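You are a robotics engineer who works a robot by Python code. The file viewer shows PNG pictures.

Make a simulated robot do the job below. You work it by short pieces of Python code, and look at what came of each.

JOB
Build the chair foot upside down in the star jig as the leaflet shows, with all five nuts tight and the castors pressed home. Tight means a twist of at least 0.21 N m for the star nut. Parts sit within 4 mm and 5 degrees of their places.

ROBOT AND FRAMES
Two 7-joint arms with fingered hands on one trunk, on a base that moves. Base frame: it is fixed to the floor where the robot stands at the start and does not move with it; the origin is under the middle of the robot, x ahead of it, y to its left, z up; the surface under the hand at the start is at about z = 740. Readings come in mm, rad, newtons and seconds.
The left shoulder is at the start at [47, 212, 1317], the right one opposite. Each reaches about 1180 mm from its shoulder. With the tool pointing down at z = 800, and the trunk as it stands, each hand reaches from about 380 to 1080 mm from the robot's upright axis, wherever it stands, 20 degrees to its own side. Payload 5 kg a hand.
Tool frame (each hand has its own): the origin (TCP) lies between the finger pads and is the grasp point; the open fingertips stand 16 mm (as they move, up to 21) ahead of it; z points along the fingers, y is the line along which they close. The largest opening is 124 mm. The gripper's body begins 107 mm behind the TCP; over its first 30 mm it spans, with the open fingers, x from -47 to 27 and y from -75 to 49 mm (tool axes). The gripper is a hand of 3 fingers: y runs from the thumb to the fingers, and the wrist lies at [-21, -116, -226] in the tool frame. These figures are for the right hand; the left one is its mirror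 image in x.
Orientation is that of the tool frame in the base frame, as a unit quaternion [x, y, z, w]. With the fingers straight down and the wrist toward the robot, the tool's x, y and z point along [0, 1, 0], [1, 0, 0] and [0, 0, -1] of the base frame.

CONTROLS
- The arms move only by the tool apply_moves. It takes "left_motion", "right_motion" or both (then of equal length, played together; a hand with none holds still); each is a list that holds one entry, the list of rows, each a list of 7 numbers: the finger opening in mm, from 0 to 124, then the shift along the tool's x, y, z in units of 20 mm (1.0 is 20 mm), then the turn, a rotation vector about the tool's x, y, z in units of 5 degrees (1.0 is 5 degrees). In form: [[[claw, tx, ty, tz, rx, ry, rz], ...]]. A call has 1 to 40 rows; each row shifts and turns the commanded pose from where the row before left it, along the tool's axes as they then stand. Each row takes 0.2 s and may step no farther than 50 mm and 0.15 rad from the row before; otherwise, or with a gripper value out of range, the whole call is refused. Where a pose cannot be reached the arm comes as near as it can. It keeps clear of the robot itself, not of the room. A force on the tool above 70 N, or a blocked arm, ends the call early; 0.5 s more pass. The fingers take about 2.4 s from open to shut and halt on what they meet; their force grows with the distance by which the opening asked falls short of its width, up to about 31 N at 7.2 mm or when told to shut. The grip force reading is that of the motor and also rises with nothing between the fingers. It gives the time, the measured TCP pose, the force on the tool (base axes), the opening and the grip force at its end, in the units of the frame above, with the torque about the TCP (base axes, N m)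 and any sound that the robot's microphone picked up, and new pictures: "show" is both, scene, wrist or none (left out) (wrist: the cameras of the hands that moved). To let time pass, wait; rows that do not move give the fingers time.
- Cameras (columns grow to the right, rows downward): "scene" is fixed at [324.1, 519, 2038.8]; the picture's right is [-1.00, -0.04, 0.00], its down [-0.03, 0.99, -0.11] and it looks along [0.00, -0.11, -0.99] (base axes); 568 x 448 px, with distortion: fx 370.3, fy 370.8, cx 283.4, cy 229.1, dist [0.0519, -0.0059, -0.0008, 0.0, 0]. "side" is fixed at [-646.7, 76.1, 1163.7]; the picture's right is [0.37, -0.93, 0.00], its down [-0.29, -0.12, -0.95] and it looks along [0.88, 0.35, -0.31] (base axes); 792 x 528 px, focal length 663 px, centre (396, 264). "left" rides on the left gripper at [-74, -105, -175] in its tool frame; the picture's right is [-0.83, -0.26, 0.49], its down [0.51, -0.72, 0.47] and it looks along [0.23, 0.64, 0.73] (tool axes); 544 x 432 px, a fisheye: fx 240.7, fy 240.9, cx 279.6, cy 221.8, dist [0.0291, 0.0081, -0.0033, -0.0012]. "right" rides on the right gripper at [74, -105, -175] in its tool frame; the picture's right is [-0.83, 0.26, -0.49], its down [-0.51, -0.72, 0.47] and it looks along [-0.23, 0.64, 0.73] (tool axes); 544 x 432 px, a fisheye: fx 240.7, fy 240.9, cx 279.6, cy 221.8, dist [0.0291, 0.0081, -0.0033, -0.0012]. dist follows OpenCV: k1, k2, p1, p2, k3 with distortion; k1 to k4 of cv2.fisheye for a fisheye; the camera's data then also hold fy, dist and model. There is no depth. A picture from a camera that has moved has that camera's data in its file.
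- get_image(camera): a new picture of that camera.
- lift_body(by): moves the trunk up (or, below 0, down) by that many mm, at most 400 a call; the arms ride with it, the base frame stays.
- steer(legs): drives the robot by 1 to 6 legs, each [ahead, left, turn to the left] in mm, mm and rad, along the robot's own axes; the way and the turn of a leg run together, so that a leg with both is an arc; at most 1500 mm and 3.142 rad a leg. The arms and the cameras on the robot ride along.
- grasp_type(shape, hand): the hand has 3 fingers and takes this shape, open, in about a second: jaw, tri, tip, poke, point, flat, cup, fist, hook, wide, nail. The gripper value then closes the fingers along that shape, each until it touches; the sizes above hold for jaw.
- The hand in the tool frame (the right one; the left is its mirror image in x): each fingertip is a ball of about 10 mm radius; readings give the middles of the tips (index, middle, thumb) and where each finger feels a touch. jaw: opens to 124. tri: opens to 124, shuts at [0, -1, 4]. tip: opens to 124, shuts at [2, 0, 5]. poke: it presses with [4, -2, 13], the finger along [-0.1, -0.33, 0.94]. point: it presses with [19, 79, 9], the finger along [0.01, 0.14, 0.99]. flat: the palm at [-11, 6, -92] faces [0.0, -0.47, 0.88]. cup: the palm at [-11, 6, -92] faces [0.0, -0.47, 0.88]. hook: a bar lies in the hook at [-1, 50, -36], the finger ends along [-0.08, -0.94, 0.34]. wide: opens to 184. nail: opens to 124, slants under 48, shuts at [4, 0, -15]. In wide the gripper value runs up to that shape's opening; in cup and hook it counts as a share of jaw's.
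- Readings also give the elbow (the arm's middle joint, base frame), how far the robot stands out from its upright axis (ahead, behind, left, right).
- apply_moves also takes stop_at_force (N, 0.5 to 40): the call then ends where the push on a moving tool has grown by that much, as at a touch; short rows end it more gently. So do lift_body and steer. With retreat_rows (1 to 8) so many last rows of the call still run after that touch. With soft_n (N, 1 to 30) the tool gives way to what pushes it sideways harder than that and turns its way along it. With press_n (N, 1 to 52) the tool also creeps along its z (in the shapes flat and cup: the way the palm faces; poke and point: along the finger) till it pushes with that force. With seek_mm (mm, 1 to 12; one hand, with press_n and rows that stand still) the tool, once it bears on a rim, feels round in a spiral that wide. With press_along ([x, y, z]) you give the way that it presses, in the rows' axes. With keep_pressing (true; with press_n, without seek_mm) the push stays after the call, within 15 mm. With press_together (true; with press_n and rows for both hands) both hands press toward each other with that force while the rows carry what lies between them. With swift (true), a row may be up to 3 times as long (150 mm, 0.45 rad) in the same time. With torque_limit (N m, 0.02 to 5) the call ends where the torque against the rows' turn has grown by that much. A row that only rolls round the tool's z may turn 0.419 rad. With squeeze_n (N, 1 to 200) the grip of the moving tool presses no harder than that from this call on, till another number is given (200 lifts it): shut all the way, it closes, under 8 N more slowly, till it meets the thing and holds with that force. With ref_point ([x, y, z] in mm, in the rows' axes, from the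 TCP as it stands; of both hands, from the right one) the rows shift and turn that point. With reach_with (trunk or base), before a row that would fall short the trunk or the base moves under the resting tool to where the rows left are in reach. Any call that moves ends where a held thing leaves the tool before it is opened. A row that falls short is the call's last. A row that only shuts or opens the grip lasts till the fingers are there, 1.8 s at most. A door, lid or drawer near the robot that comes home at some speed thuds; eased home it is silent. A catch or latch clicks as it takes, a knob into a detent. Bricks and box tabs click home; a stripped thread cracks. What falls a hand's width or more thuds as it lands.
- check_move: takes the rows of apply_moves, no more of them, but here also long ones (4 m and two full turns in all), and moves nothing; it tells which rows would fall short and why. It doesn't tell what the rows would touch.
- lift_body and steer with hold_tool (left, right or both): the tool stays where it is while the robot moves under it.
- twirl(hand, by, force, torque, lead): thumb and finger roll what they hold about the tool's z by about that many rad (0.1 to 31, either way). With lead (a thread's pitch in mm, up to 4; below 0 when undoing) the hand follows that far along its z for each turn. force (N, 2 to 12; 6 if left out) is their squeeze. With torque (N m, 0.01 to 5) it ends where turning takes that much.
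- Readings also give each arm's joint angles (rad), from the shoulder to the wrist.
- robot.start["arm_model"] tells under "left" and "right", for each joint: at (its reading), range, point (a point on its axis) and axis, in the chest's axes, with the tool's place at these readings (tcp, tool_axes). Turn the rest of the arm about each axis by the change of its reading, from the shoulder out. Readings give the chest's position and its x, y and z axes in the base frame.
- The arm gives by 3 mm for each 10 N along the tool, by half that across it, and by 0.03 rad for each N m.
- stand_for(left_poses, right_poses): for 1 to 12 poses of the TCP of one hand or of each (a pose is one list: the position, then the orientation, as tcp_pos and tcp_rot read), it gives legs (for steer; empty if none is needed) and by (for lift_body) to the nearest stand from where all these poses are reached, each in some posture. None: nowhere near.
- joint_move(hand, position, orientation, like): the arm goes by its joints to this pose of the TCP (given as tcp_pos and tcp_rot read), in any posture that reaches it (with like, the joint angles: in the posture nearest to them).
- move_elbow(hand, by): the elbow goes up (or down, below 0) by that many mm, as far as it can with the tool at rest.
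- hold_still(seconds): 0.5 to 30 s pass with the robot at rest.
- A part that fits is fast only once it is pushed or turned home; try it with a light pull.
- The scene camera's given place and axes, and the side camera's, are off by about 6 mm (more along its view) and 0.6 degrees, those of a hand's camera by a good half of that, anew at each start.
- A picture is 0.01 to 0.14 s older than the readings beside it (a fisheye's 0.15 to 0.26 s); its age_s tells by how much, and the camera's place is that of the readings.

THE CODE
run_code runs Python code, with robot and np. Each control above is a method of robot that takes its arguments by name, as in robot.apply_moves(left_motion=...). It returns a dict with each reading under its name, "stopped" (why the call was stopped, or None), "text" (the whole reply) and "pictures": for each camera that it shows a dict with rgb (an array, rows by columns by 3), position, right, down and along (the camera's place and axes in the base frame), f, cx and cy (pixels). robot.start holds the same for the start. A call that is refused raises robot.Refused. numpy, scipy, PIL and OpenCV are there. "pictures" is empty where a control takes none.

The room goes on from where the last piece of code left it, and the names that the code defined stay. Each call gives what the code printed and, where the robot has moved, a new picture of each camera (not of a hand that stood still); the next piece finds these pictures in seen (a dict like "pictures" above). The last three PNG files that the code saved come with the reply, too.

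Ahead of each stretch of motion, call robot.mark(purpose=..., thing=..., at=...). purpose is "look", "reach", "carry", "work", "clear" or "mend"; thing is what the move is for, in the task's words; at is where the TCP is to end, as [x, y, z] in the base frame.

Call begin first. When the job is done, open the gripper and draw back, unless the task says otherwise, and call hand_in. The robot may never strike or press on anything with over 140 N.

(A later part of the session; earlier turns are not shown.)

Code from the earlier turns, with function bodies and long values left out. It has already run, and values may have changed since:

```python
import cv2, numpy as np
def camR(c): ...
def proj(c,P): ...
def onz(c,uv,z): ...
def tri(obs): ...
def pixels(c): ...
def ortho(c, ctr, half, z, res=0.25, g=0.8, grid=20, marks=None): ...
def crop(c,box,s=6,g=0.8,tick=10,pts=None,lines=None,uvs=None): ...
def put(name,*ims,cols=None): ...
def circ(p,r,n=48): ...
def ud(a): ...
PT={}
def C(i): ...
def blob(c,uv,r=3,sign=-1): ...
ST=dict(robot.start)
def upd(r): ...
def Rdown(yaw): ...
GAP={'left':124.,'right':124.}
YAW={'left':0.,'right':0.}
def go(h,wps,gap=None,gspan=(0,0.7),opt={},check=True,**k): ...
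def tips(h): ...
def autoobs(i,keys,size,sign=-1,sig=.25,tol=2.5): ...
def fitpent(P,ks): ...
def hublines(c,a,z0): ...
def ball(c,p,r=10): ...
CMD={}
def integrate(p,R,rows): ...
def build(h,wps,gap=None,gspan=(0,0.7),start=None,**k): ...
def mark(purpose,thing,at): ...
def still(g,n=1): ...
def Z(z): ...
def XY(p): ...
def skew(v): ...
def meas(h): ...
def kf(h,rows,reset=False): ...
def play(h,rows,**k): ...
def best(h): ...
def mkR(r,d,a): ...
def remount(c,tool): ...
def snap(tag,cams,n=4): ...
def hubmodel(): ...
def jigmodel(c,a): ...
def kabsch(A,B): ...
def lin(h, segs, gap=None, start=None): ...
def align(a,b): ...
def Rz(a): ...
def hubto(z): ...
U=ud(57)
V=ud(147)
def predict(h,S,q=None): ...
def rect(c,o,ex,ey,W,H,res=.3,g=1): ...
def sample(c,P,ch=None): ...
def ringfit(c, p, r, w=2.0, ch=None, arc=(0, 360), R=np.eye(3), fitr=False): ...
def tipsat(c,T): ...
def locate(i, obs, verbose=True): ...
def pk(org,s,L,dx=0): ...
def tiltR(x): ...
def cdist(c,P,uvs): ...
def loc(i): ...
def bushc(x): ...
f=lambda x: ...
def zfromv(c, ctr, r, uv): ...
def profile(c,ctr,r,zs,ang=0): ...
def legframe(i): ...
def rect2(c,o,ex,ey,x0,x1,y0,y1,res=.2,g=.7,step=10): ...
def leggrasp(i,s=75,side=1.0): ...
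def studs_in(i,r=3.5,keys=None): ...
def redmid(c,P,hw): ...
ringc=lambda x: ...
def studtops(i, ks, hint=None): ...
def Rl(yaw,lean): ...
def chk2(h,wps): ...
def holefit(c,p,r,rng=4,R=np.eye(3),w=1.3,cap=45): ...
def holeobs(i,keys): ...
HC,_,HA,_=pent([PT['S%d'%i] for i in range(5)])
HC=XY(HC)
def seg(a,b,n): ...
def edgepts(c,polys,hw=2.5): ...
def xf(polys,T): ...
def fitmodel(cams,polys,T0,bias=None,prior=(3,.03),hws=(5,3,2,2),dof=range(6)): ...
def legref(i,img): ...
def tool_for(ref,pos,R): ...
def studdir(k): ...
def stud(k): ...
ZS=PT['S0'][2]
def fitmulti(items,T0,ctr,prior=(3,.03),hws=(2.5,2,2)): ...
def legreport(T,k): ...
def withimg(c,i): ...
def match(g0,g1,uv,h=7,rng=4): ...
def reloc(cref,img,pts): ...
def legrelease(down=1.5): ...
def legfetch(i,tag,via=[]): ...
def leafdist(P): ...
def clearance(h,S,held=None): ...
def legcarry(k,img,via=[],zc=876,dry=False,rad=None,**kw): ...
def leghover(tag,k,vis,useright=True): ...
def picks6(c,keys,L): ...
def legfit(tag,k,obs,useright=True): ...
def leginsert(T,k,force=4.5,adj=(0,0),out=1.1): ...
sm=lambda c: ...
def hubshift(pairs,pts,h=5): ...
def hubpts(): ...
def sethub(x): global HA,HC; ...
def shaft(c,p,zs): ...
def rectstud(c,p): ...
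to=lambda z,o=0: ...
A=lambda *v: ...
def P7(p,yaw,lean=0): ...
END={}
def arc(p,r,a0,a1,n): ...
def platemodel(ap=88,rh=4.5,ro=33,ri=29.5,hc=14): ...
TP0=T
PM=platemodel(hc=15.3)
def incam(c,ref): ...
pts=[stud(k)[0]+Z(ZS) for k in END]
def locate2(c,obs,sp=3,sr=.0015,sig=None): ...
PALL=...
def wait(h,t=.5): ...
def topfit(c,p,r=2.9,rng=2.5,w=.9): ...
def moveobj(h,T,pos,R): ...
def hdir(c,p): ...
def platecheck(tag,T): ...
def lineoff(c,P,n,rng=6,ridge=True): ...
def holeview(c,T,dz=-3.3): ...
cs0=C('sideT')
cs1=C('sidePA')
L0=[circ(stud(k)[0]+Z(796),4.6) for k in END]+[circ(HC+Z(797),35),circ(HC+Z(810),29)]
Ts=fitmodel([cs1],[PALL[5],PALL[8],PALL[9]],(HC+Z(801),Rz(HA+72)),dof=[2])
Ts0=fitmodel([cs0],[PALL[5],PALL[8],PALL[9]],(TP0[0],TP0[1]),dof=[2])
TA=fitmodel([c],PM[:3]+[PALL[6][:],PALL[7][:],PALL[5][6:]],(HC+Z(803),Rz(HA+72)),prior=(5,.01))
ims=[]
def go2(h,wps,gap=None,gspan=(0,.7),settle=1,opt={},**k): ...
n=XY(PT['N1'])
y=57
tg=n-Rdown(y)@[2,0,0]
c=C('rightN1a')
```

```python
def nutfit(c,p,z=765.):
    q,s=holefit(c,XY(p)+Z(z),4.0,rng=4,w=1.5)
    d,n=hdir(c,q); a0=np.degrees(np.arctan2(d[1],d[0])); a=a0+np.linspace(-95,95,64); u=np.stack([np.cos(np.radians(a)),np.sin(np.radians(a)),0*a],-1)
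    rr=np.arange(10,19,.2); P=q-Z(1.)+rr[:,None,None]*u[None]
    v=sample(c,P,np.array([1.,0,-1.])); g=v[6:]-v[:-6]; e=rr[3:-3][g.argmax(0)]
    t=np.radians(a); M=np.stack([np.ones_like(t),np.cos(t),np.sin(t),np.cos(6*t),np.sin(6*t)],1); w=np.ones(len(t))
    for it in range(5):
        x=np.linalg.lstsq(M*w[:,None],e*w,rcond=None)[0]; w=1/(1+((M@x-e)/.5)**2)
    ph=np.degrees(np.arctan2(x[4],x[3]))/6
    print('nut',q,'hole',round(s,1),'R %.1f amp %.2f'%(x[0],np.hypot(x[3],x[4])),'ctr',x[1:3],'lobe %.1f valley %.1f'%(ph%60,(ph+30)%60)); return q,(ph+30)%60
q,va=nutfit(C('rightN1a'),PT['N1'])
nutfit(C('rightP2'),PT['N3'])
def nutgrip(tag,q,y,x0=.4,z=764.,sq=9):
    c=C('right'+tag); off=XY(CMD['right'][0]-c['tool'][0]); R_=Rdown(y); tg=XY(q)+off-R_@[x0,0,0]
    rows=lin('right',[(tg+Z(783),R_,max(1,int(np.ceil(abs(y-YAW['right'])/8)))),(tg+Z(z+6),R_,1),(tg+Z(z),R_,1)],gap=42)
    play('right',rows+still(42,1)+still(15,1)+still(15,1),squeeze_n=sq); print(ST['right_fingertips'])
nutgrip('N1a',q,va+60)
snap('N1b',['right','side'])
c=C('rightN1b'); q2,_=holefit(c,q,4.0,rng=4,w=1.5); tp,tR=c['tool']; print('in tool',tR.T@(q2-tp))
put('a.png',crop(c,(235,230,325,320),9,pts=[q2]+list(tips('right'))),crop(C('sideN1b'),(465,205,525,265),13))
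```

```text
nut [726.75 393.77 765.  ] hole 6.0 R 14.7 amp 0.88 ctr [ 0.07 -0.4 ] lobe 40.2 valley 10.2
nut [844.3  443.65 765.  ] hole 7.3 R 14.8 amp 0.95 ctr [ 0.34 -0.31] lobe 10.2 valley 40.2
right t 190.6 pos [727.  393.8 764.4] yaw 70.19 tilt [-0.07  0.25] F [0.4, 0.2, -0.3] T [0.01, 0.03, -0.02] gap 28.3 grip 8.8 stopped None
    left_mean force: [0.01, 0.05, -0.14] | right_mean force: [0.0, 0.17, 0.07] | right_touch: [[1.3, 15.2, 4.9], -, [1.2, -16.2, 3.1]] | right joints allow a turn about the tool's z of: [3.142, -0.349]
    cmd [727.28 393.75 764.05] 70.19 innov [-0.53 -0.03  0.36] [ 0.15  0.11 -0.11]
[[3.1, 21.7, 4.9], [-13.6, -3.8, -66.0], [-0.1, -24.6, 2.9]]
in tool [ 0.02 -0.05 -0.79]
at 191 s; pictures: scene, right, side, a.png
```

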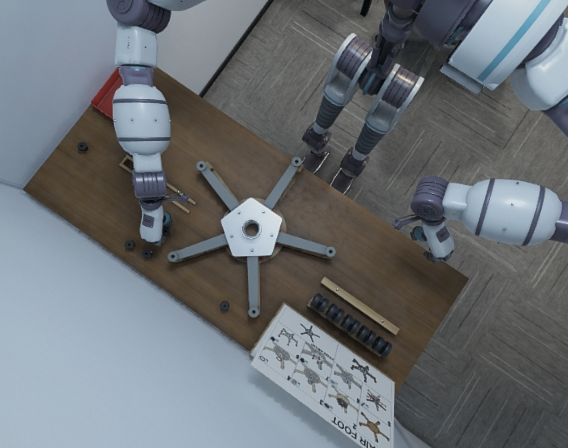

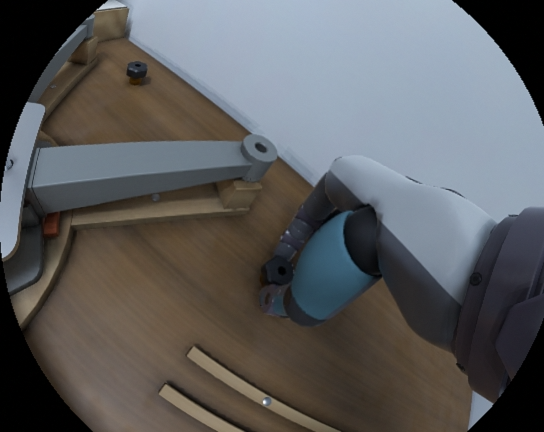

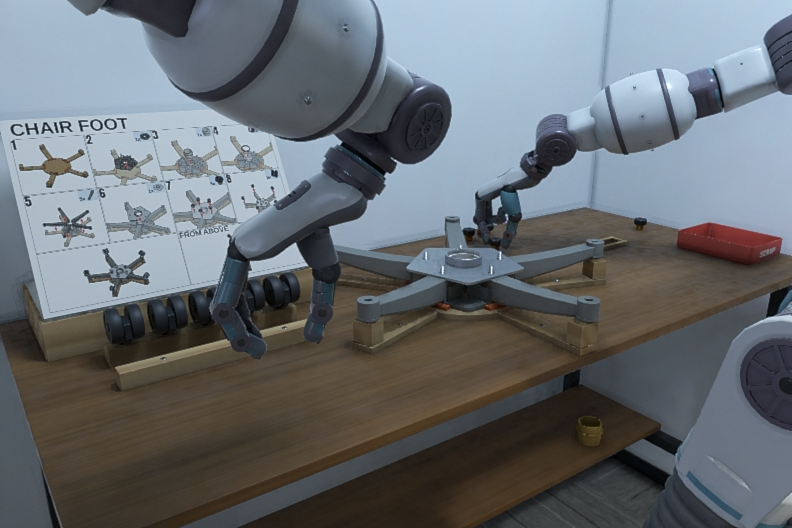

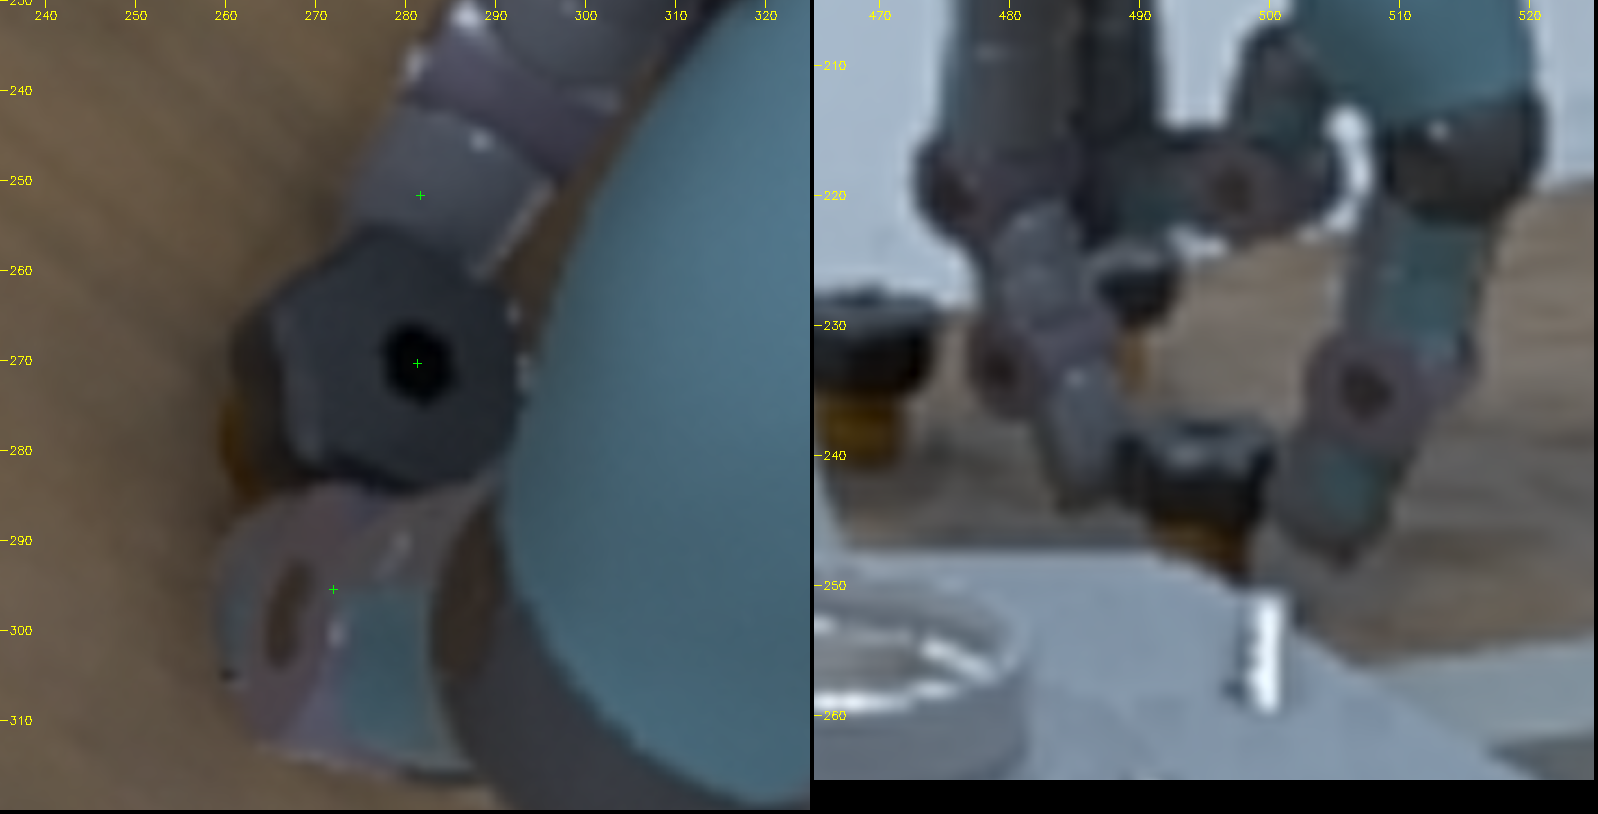

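```python
c=C('rightN1b'); NREF=dict(img=c,top=camR(c).T@(q2-c['position']),R=camR(c).T@np.eye(3))
def nutcarry(k,y,ntool=(0.2,0,0),zh=846.5,via=None):
    p=CMD['right'][0]; sp=stud(k)[0]; tg=sp-XY(Rdown(y)@np.array(ntool,float)); y0=YAW['right']
    mark('carry','star nut',tg+Z(838))
    d=(tg-XY(p)); d/=np.linalg.norm(d)
    w=[(XY(p)+Z(800)+d*4,y0)]+(via or [(XY(p)+d*90+Z(866),y0+(y-y0)*.3)])+[(tg-d*22+Z(866),y),(tg+Z(zh),y)]
    return go2('right',w,settle=2,acc=11,rad=[25,50,25,25,25])
nutcarry('S2',70)
snap('N1c',['right','side','scene'],n=6)
c=C('rightN1c')
put('a.png',crop(c,(120,150,380,400),5,pts=pts),crop(C('sideN1c'),(465,205,535,275),13,lines=[circ(stud('S2')[0]+Z(z),4) for z in (801,815)]))
```

```text
right t 193.5 pos [473.2 327.3 846.8] yaw 70.08 tilt [0.25 0.07] F [-0.9, 0.2, 0.1] T [-0.01, -0.02, 0.04] gap 28.3 grip 8.6 stopped None
    left_mean force: [0.44, -0.05, 0.16] | right_mean force: [-0.16, -0.1, -0.76] | right_touch: [[1.5, 14.8, 4.5], -, [0.6, -15.5, 3.0]] | right joints allow a turn about the tool's z of: [1.745, -4.189]
    cmd [474.42 327.1  846.45] 70.08 innov [-2.06  0.41  0.06] [ 0.05 -0.22  0.04]
at 194 s; pictures: scene, right, side
```

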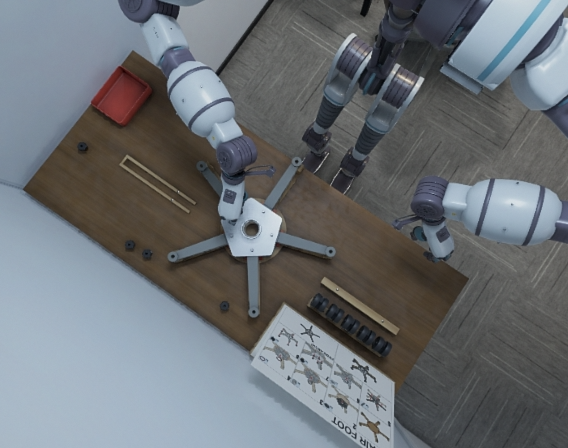

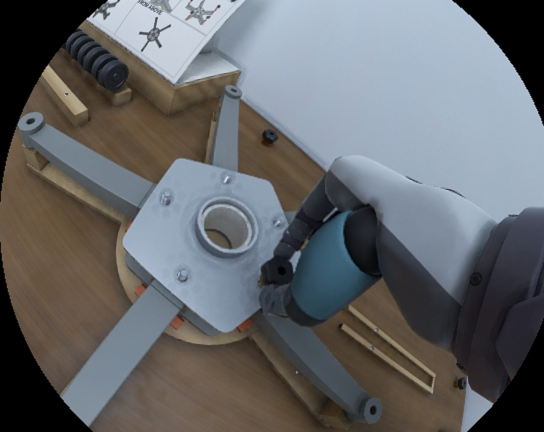

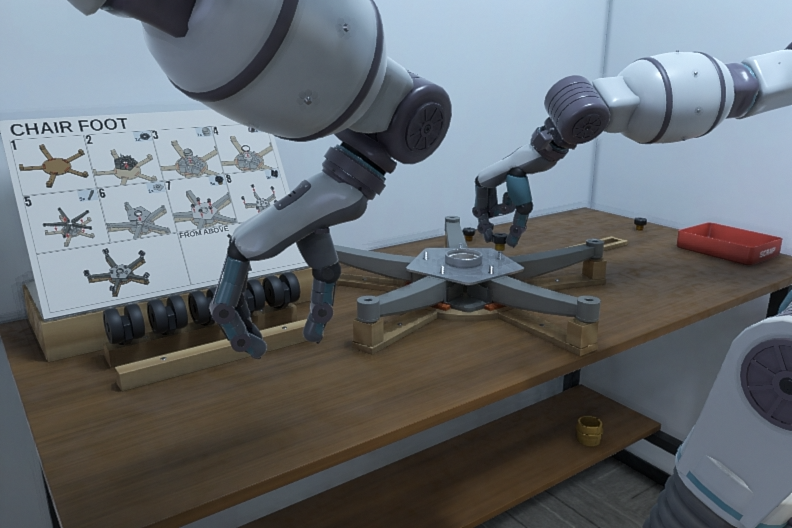

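```python
def platelocate(c,ks,edges,zp=801.):
    # the plate as seen by this picture; returns the camera corrected to the hub's frame
    M=[]
    for k,(s0,s1) in edges.items():
        a=stud(k)[1]; M.append(np.array([HC+88.15*ud(a)+s*ud(a+90)+Z(zp) for s in np.linspace(s0,s1,20)]))
    return M
c=C('rightN1c'); ob=[]
for k in ['S0','S1','S3','S4']:
    p=stud(k)[0]+Z(ZS); q,s=topfit(c,p,rng=3); print(k,q-p,s); ob.append((p,proj(c,q)))
put('a.png',crop(c,(115,150,335,340),5,pts=pts),crop(C('sideN1c'),(470,215,530,270),14,lines=[circ(stud('S2')[0]+Z(z),4) for z in (801,815)]))
put('b.png',*[crop(c,(u-10,v-10,u+10,v+10),18,uvs=[uv]) for p,uv in ob for u,v in [np.round(uv)]],crop(c,(255,250,300,295),8))
```

```text
S0 [0.65 2.65 0.  ] 2.5787150859832764
S1 [1.94 1.19 0.  ] 3.0306637287139893
S3 [0.48 0.07 0.  ] 5.0096611976623535
S4 [-0.01  1.28  0.  ] 4.58579683303833
at 194 s; pictures: a.png, b.png
```

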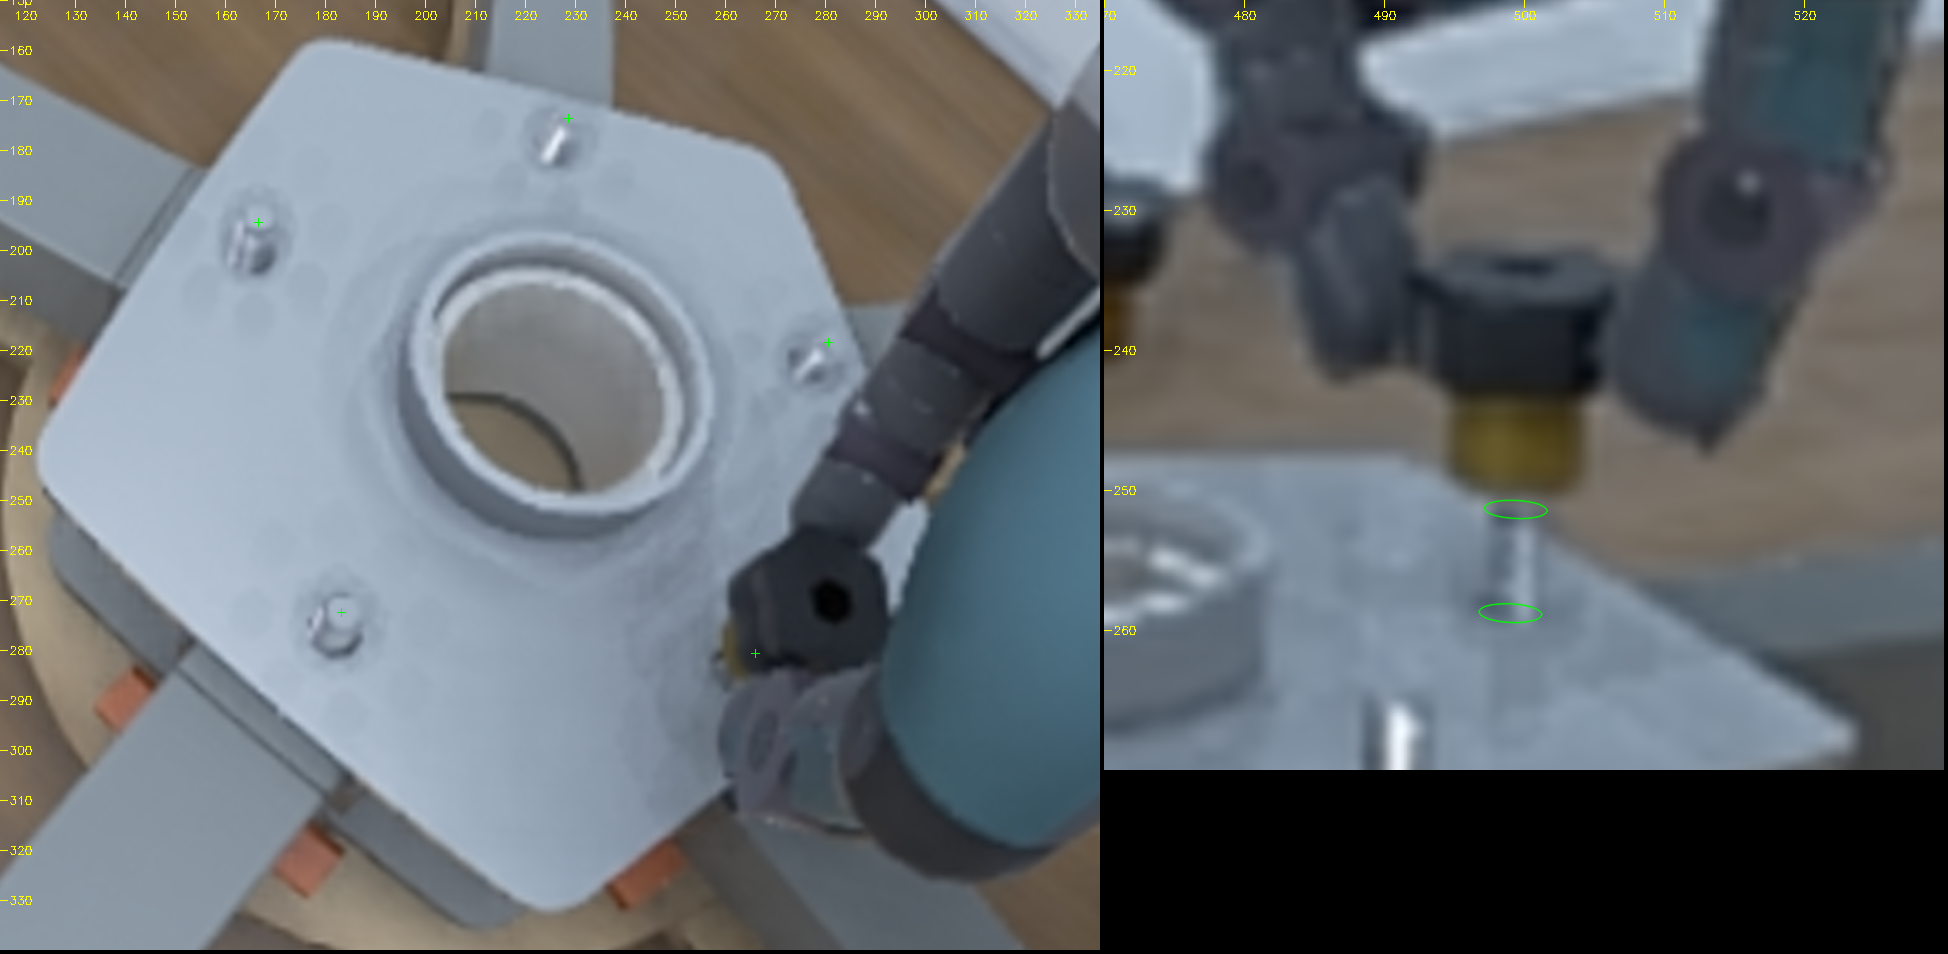

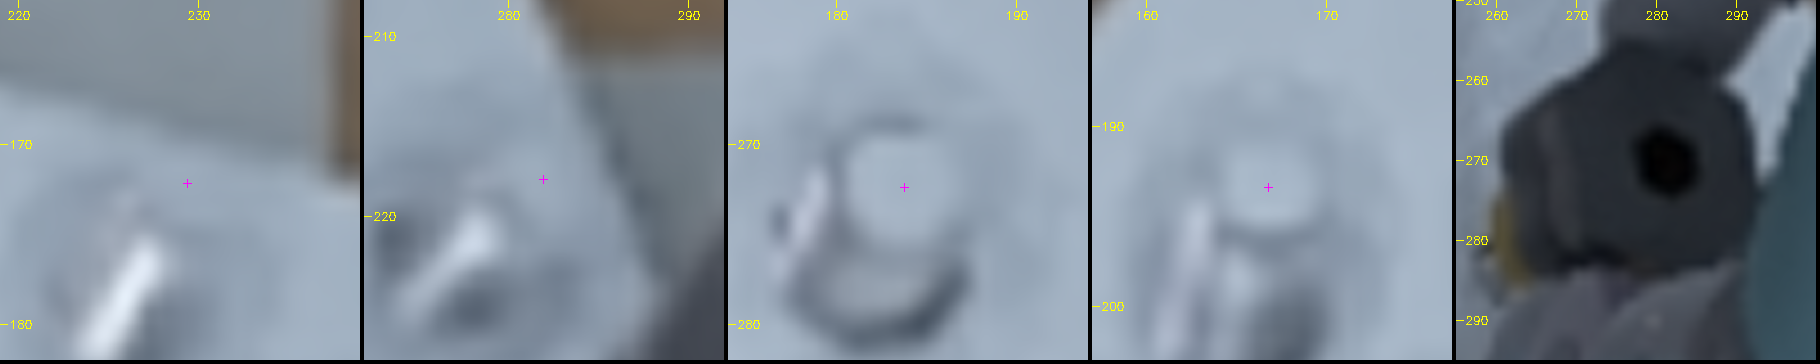

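```python
HANDPOLY=np.array([(252,318),(254,284),(255,262),(270,246),(277,226),(298,190),(325,150),(544,150),(544,432),(330,432),(330,345),(285,330)],np.int32)
def visible(c,P,extra=()):
    uv=proj(c,P); ok=np.array([cv2.pointPolygonTest(HANDPOLY,(float(u),float(v)),True)<-3 and np.hypot(u-279,v-222)<262 and 4<v<427 for u,v in uv])
    for q,r in extra: ok&=np.linalg.norm(uv-proj(c,q),axis=1)>r
    return ok
PEDGE=[np.array([88.2*ud(a)+s*ud(a+90) for s in np.linspace(-50,50,26)]) for a in range(0,360,72)]
PCOL=[circ(Z(15.3),29.0,48)[:-1]]
def platefit(c,T0,extra=(),col=False):
    M=PEDGE+(PCOL if col else []); P=np.concatenate(xf(M,T0)); ok=visible(c,P,extra)
    return fitmodel([c],M,T0,bias=(np.zeros(len(P)),ok),prior=(2.5,.003),hws=(4,2.5,2,2))
def camfrom(c,T,Tt):
    dR=Tt[1]@T[1].T; o=dict(c); o.pop('raw',None); o['position']=Tt[0]+dR@(c['position']-T[0]); o['right'],o['down'],o['along']=(dR@camR(c)).T; return o
TPL=(HC+Z(801.),Rz(HA+72))
for tag,ks in (('N1c',['S3','S4']),('PA',['S4','S3','S0'])):
    c=C('right'+tag); T=platefit(c,TPL); c2=camfrom(c,T,TPL); print(tag,'cam corr',c2['position']-c['position'])
    for k in ks:
        p=stud(k)[0]+Z(ZS); q,s=topfit(c2,p,rng=1.5); print('  ',k,q-p,round(s,1))
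c=C('rightN1c'); T=platefit(c,TPL); c2=camfrom(c,T,TPL)
def nuttop(c,ref=None):
    ref=ref or NREF; p=c['position']+camR(c)@ref['top']; q,s=holefit(c,p,4.0,rng=2,w=1.5); return q,camR(c)@ref['R'][:,2],q-p
q,ax,dq=nuttop(c2); print('nut top',q,'axis',np.degrees(ax[:2]),'moved',dq,'bottom-stud',q-ax*25.3-stud('S2')[0]-Z(ZS))
put('a.png',crop(c2,(115,150,335,340),5,lines=xf(PEDGE+PCOL,TPL)+[circ(q-ax*25.3,8),circ(stud('S2')[0]+Z(801),4.6)]))
```

```text
fit n 92 med 0.06 d [ 0.46 -0.26  2.5 ] [-0.02  0.15  0.06]
N1c cam corr [-1.19  0.26 -2.7 ]
   S3 [-0.37 -0.54  0.  ] 5.0
   S4 [-0.39 -0.26  0.  ] 4.6
fit n 89 med 0.12 d [-0.13 -1.04  5.6 ] [-0.04 -0.6   0.05]
PA cam corr [ 2.51  1.   -4.37]
   S4 [-0.09  0.1   0.  ] 5.1
   S3 [-0.16 -0.46  0.  ] 4.4
   S0 [-0.4  -0.09  0.  ] 4.2
fit n 92 med 0.06 d [ 0.46 -0.26  2.5 ] [-0.02  0.15  0.06]
nut top [473.05 327.3  845.13] axis [-0.4   0.07] moved [-0.07  0.06  0.  ] bottom-stud [-1.5   0.19  4.73]
at 194 s; pictures: a.png
```

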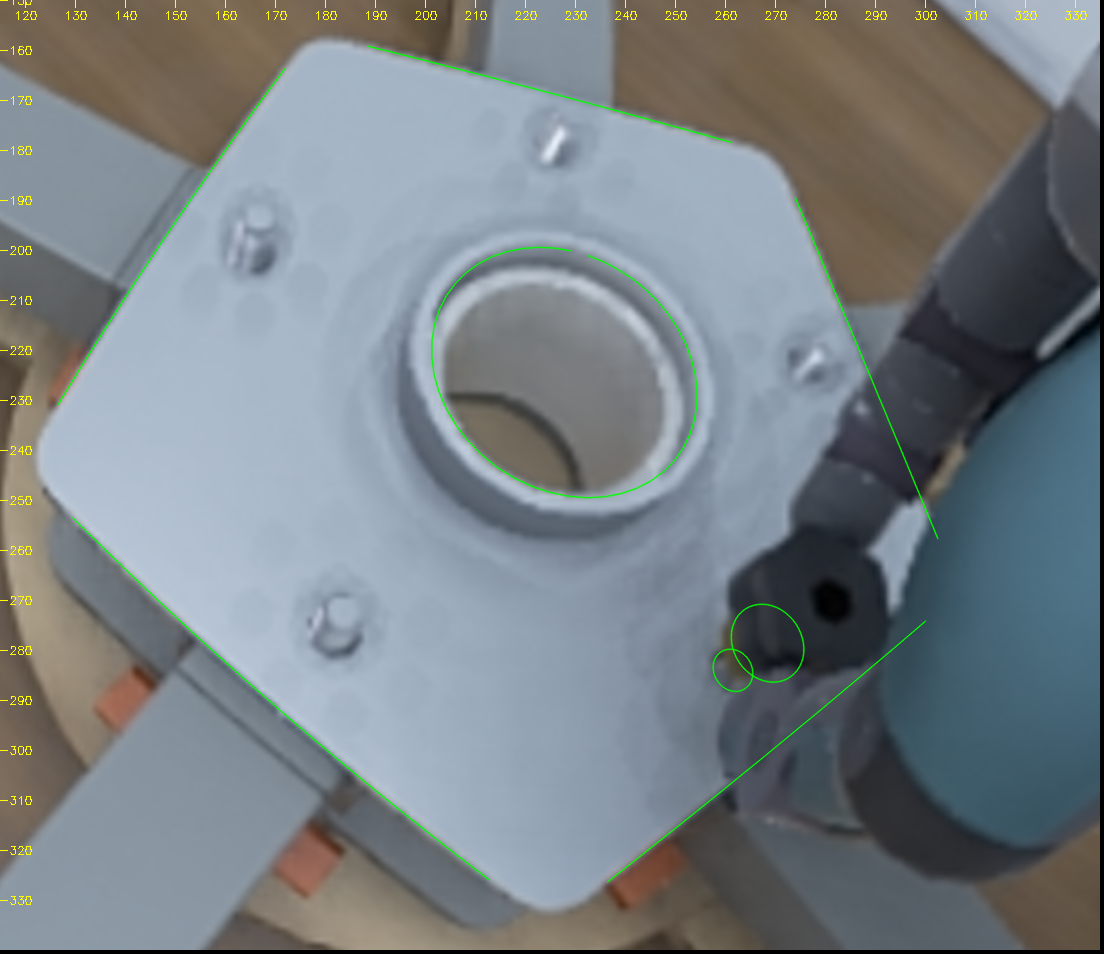

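```python
cs=C('sideN1c')
qs,s=holefit(cs,q,4.0,rng=3,w=2.5); uvs=blob(cs,proj(cs,q),2.2); print(proj(cs,qs),uvs,proj(cs,q))
P,res=tri([(c2,proj(c2,q)),(cs,proj(cs,qs))]); print(P,res,P-stud('S2')[0])
# the same on the table
cb=C('rightN1b'); cs2=C('sideN1b'); qs2,s=holefit(cs2,q2,4.0,rng=3,w=2.5); P2,res=tri([(cb,proj(cb,q2)),(cs2,proj(cs2,qs2))]); print(P2,res,P2-q2)
def prof(c,p,zs,half=14,ch=np.array([1.,.3,-1.3])):
    d,n=hdir(c,p); o=np.arange(-half,half+.01,.25); v=np.mean([sample(c,XY(p)+Z(z)+o[:,None]*n,ch) for z in zs],0); g=v[4:]-v[:-4]; oo=o[2:-2]
    a,b=oo[g.argmax()],oo[g.argmin()]; print('brass edges',a,b,'mid',(a+b)/2,'dia',b-a); return (a+b)/2
prof(cs,stud('S2')[0],np.arange(822,828)); prof(C('sideT'),PT['N1'],np.arange(742,748))
put('a.png',crop(cs,(485,226,515,262),28,g=.6,lines=[circ(P,4),circ(P-Z(25.3),8.5),circ(stud('S2')[0]+Z(ZS),4)]))
```

```text
[500.16 234.04] [501.99 239.85] [499.83 235.45]
[471.2  326.21 848.24] [array([ 0. , -0.3]), array([0.1, 0. ])] [ -3.53  -0.86 848.24]
[726.61 394.2  765.84] [array([ 0. , -0.9]), array([0.3, 0.1])] [-0.44  0.49  0.84]
brass edges -7.25 7.0 mid -0.125 dia 14.25
brass edges -6.75 6.75 mid 0.0 dia 13.5
at 194 s; pictures: a.png
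```

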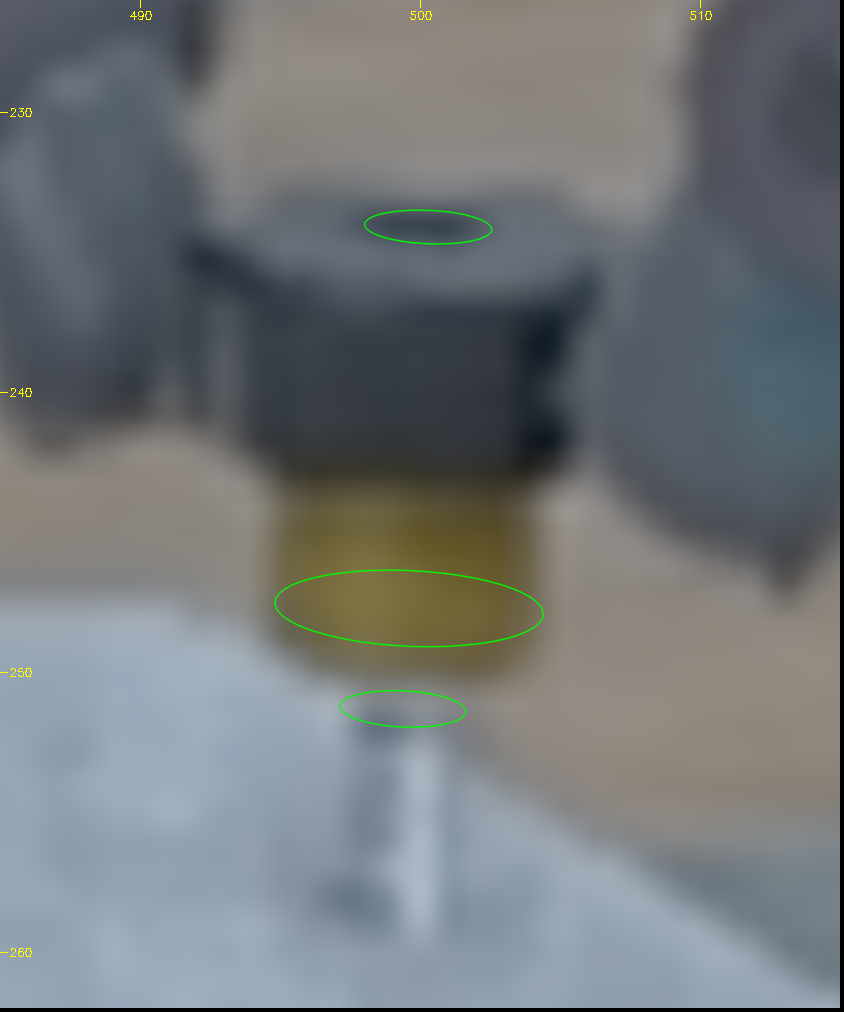

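```python
NREF['top']=camR(c2).T@(P-c2['position'])
p,R=CMD['right']; z0=meas('right')[0][2]; q=p+[3.3,.55,0]
rows=lin('right',[(q-Z(1),R,1),(q-Z(3),R,1),(q-Z(15),R,6)])
play('right',rows,stop_at_force=3)
print('went down',z0-meas('right')[0][2])
wait('right')
snap('N1d',['right','side'],n=6)
def nutstate(tag,k,extra=()):
    c=C('right'+tag); T=platefit(c,TPL,extra); c2=camfrom(c,T,TPL); q,ax,dq=nuttop(c2); b=q-ax*28-stud(k)[0]-Z(ZS)+[.3,.3,0]
    print('nut top z %.1f'%q[2],'axis',np.degrees(ax[:2]),'moved in hand',dq,'bottom-stud',b); return c2,q,b
c2,q,b=nutstate('N1d','S2'); cs=C('sideN1d'); prof(cs,stud('S2')[0],np.arange(817,822))
put('a.png',crop(cs,(480,226,520,266),20,g=.6,lines=[circ(q,4),circ(stud('S2')[0]+Z(ZS),4)]),crop(c2,(250,245,305,300),14,lines=[circ(q,4)]))
```

```text
right t 195.0 pos [477.3 328.4 842.3] yaw 69.96 tilt [0.25 0.07] F [0.3, 0.7, 1.3] T [0.03, 0.0, 0.0] gap 28.3 grip 8.6 stopped stopped in row 5 (right hand): the force on the tool changed by as much as was asked; the commanded pose now lies on the row's line, as far along as the tool got
    right_touch: [[0.8, 14.9, 5.3], -, [0.9, -16.0, 3.0]] | right joints allow a turn about the tool's z of: [1.745, -4.189] | stopped in row 5 (right hand): the force on the tool changed by as much as was asked; the commanded pose now lies on the row's line, as far along as the tool got
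    cmd [477.72 328.71 842.85] 69.96 innov [ 0.01  1.06 11.4 ] [ 0.04 -0.21 -0.09]
went down 3.7139857314887195
wait: pose [476.7 327.7 841.8] meas [476.17 328.02 842.29] cmd [476.93 328.36 842.56] F [-0.01, -0.05, 0.39]
fit n 93 med 0.02 d [-1.27 -0.86  2.09] [-0.02  0.16  0.07]
nut top z 844.5 axis [-0.46  0.06] moved in hand [ 0.31 -0.22  0.  ] bottom-stud [1.71 0.82 1.44]
brass edges -7.0 8.75 mid 0.875 dia 15.75
at 196 s; pictures: scene, right, side, a.png
```

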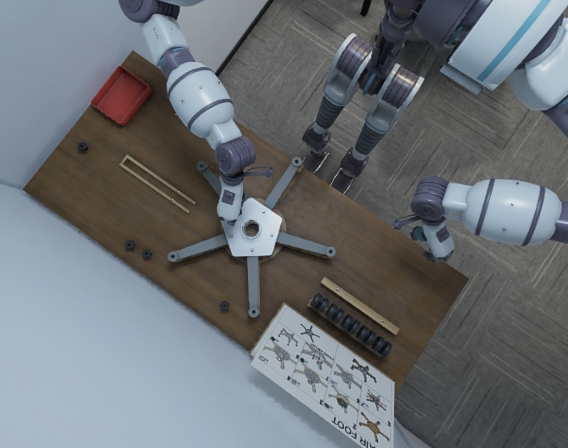

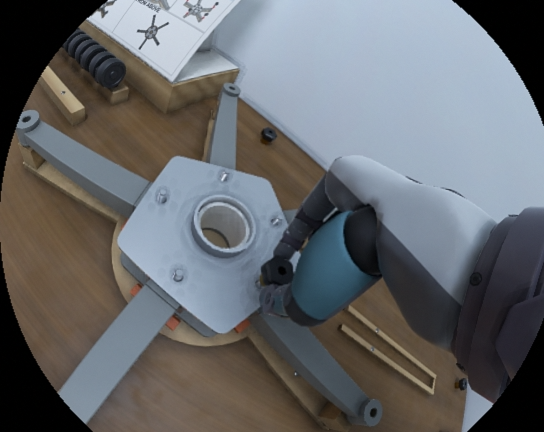

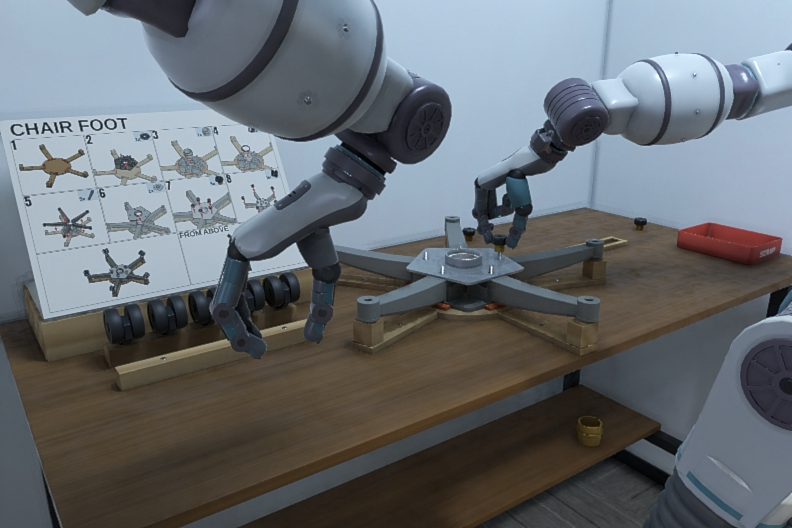

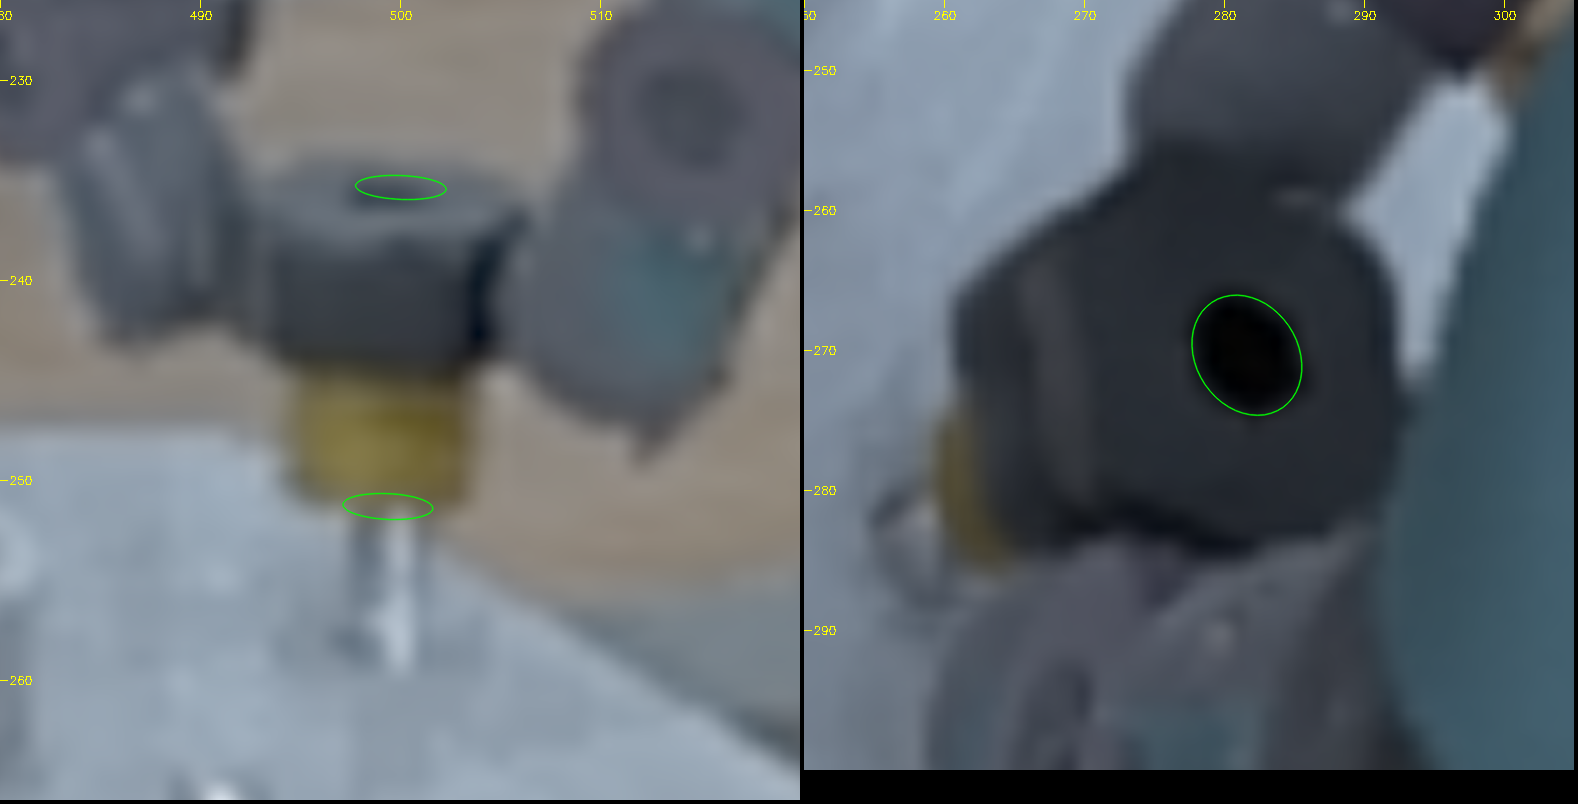

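```python
p,R=CMD['right']; z0=meas('right')[0][2]; q=p+[-1.5,-1.0,0]
rows=lin('right',[(q+Z(.7),R,1),(q+Z(.5),R,1),(q-Z(10),R,7)])
play('right',rows,stop_at_force=3)
print('went down',z0-meas('right')[0][2])
wait('right')
snap('N1e',['right','side'],n=6)
c2,q,b=nutstate('N1e','S2'); cs=C('sideN1e'); prof(cs,stud('S2')[0],np.arange(817,822))
put('a.png',crop(cs,(480,226,520,266),20,g=.6,lines=[circ(q,4),circ(stud('S2')[0]+Z(ZS),4)]),crop(c2,(250,245,305,300),14,lines=[circ(q,4)]))
```

```text
right t 197.5 pos [475.6 328.  833.3] yaw 70.08 tilt [0.25 0.07] F [-0.5, -1.1, 1.2] T [0.02, 0.01, 0.02] gap 27.9 grip 9.3 stopped None
    right_touch: [[1.0, 14.8, 4.8], -, [1.5, -17.2, 3.0]] | right joints allow a turn about the tool's z of: [1.92, -4.189]
    cmd [475.58 327.36 832.8 ] 70.08 innov [0.42 0.   0.66] [-0.02 -0.07  0.03]
went down 9.069070754368568
wait: pose [475.6 327.9 833.2] meas [475.83 327.32 833.2 ] cmd [475.65 327.35 832.91] F [-1.06, -0.61, 0.7]
fit n 91 med 0.11 d [ 0.16 -0.09  1.95] [-0.02  0.12  0.08]
nut top z 835.6 axis [-0.44  0.07] moved in hand [-0.13 -0.34  0.  ] bottom-stud [-0.86 -0.81 -7.53]
brass edges -12.75 8.5 mid -2.125 dia 21.25
at 198 s; pictures: scene, right, side, a.png
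```

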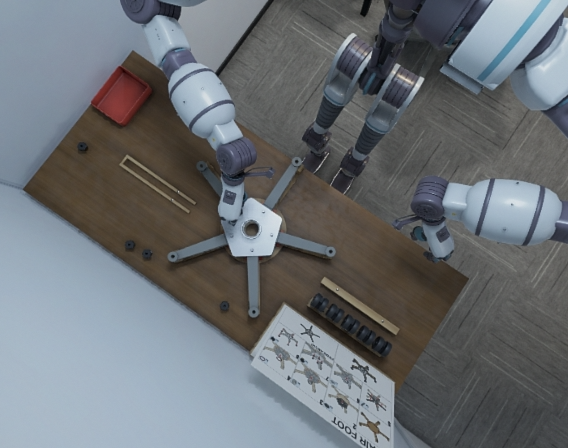

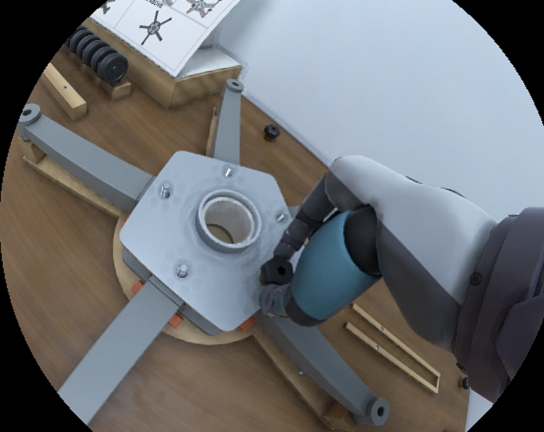

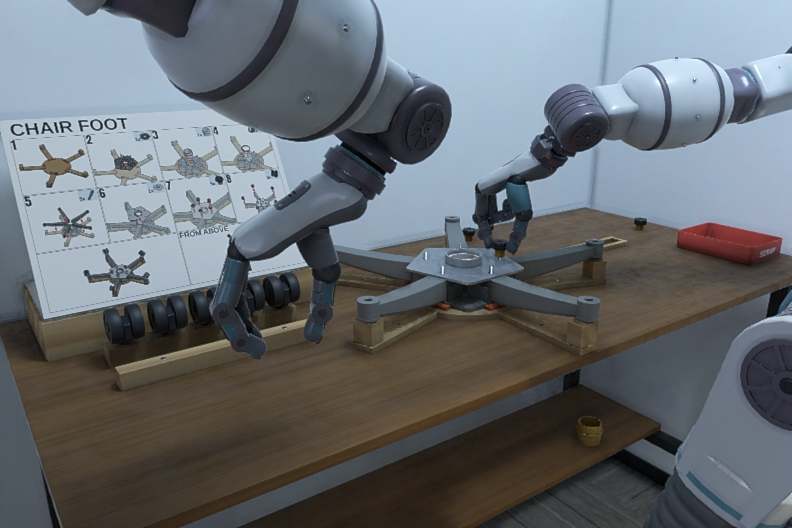

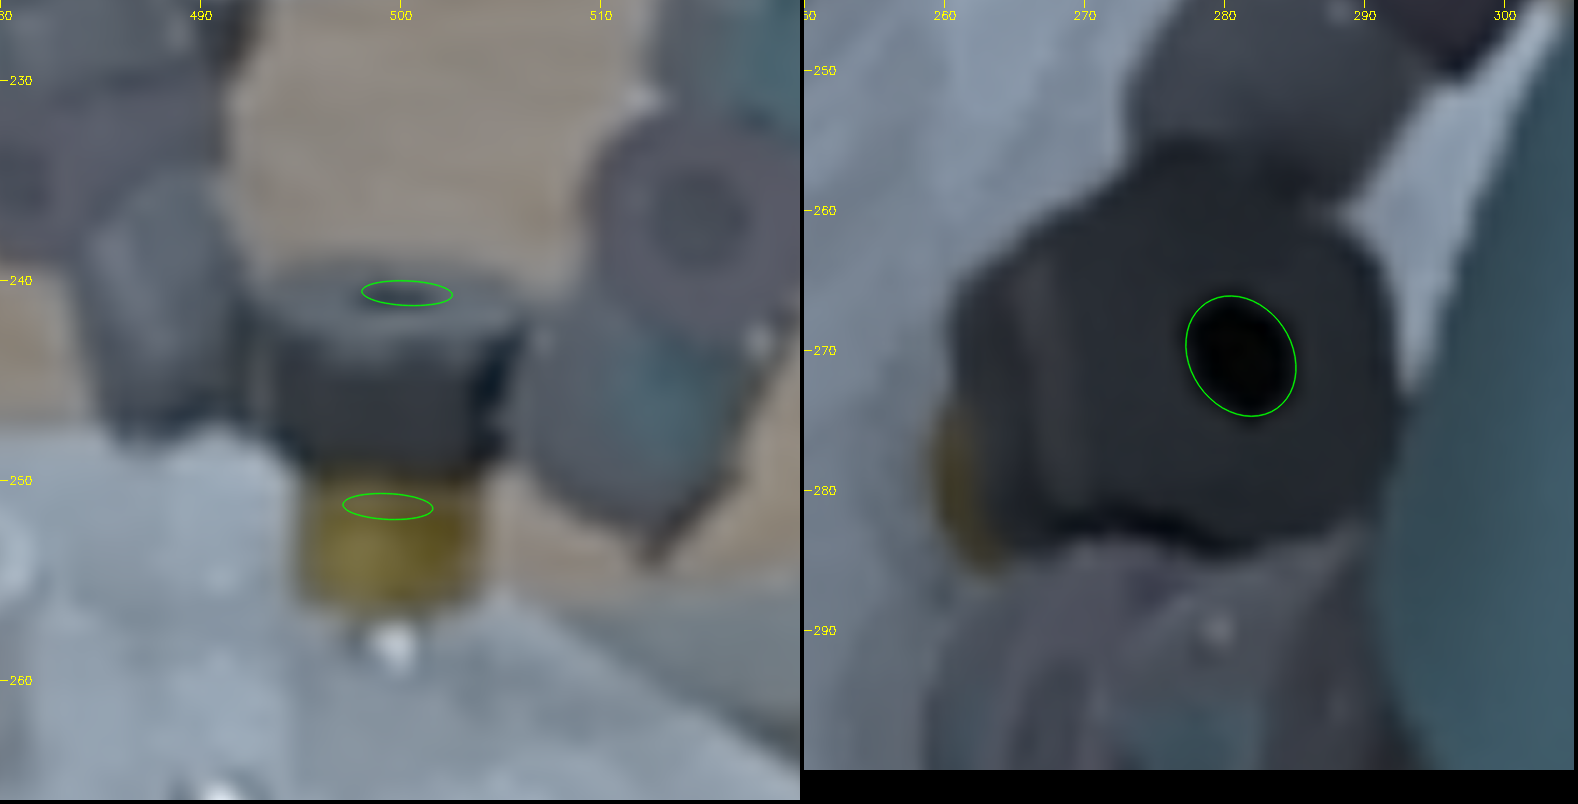

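```python
p,R=CMD['right']; z0=meas('right')[0][2]
mark('work','star nut',p-Z(6))
play('right',lin('right',[(p-Z(6),R,4)]),stop_at_force=2.5)
print('went down',z0-meas('right')[0][2])
snap('N1f',['right'],n=4); c2,q,b=nutstate('N1f','S2')
```

```text
right t 199.1 pos [475.5 327.8 833.2] yaw 70.08 tilt [0.25 0.07] F [0.2, 0.9, 0.5] T [0.0, -0.05, 0.03] gap 28.0 grip 9.1 stopped stopped in row 3 (right hand): the force on the tool changed by as much as was asked; the commanded pose now lies on the row's line, as far along as the tool got
    right_touch: [[1.1, 15.2, 5.0], -, [1.2, -15.5, 3.0]] | right joints allow a turn about the tool's z of: [1.92, -4.189] | stopped in row 3 (right hand): the force on the tool changed by as much as was asked; the commanded pose now lies on the row's line, as far along as the tool got
    cmd [475.19 327.41 833.04] 70.08 innov [-0.46  0.06  6.13] [-0.01  0.01  0.01]
went down 0.15489540571240923
fit n 91 med 0.11 d [-0.2   0.01  2.1 ] [-0.02  0.08  0.05]
nut top z 835.4 axis [-0.38  0.06] moved in hand [ 0.06 -0.26  0.  ] bottom-stud [-0.71 -0.77 -7.74]
at 199 s; pictures: scene, side
```

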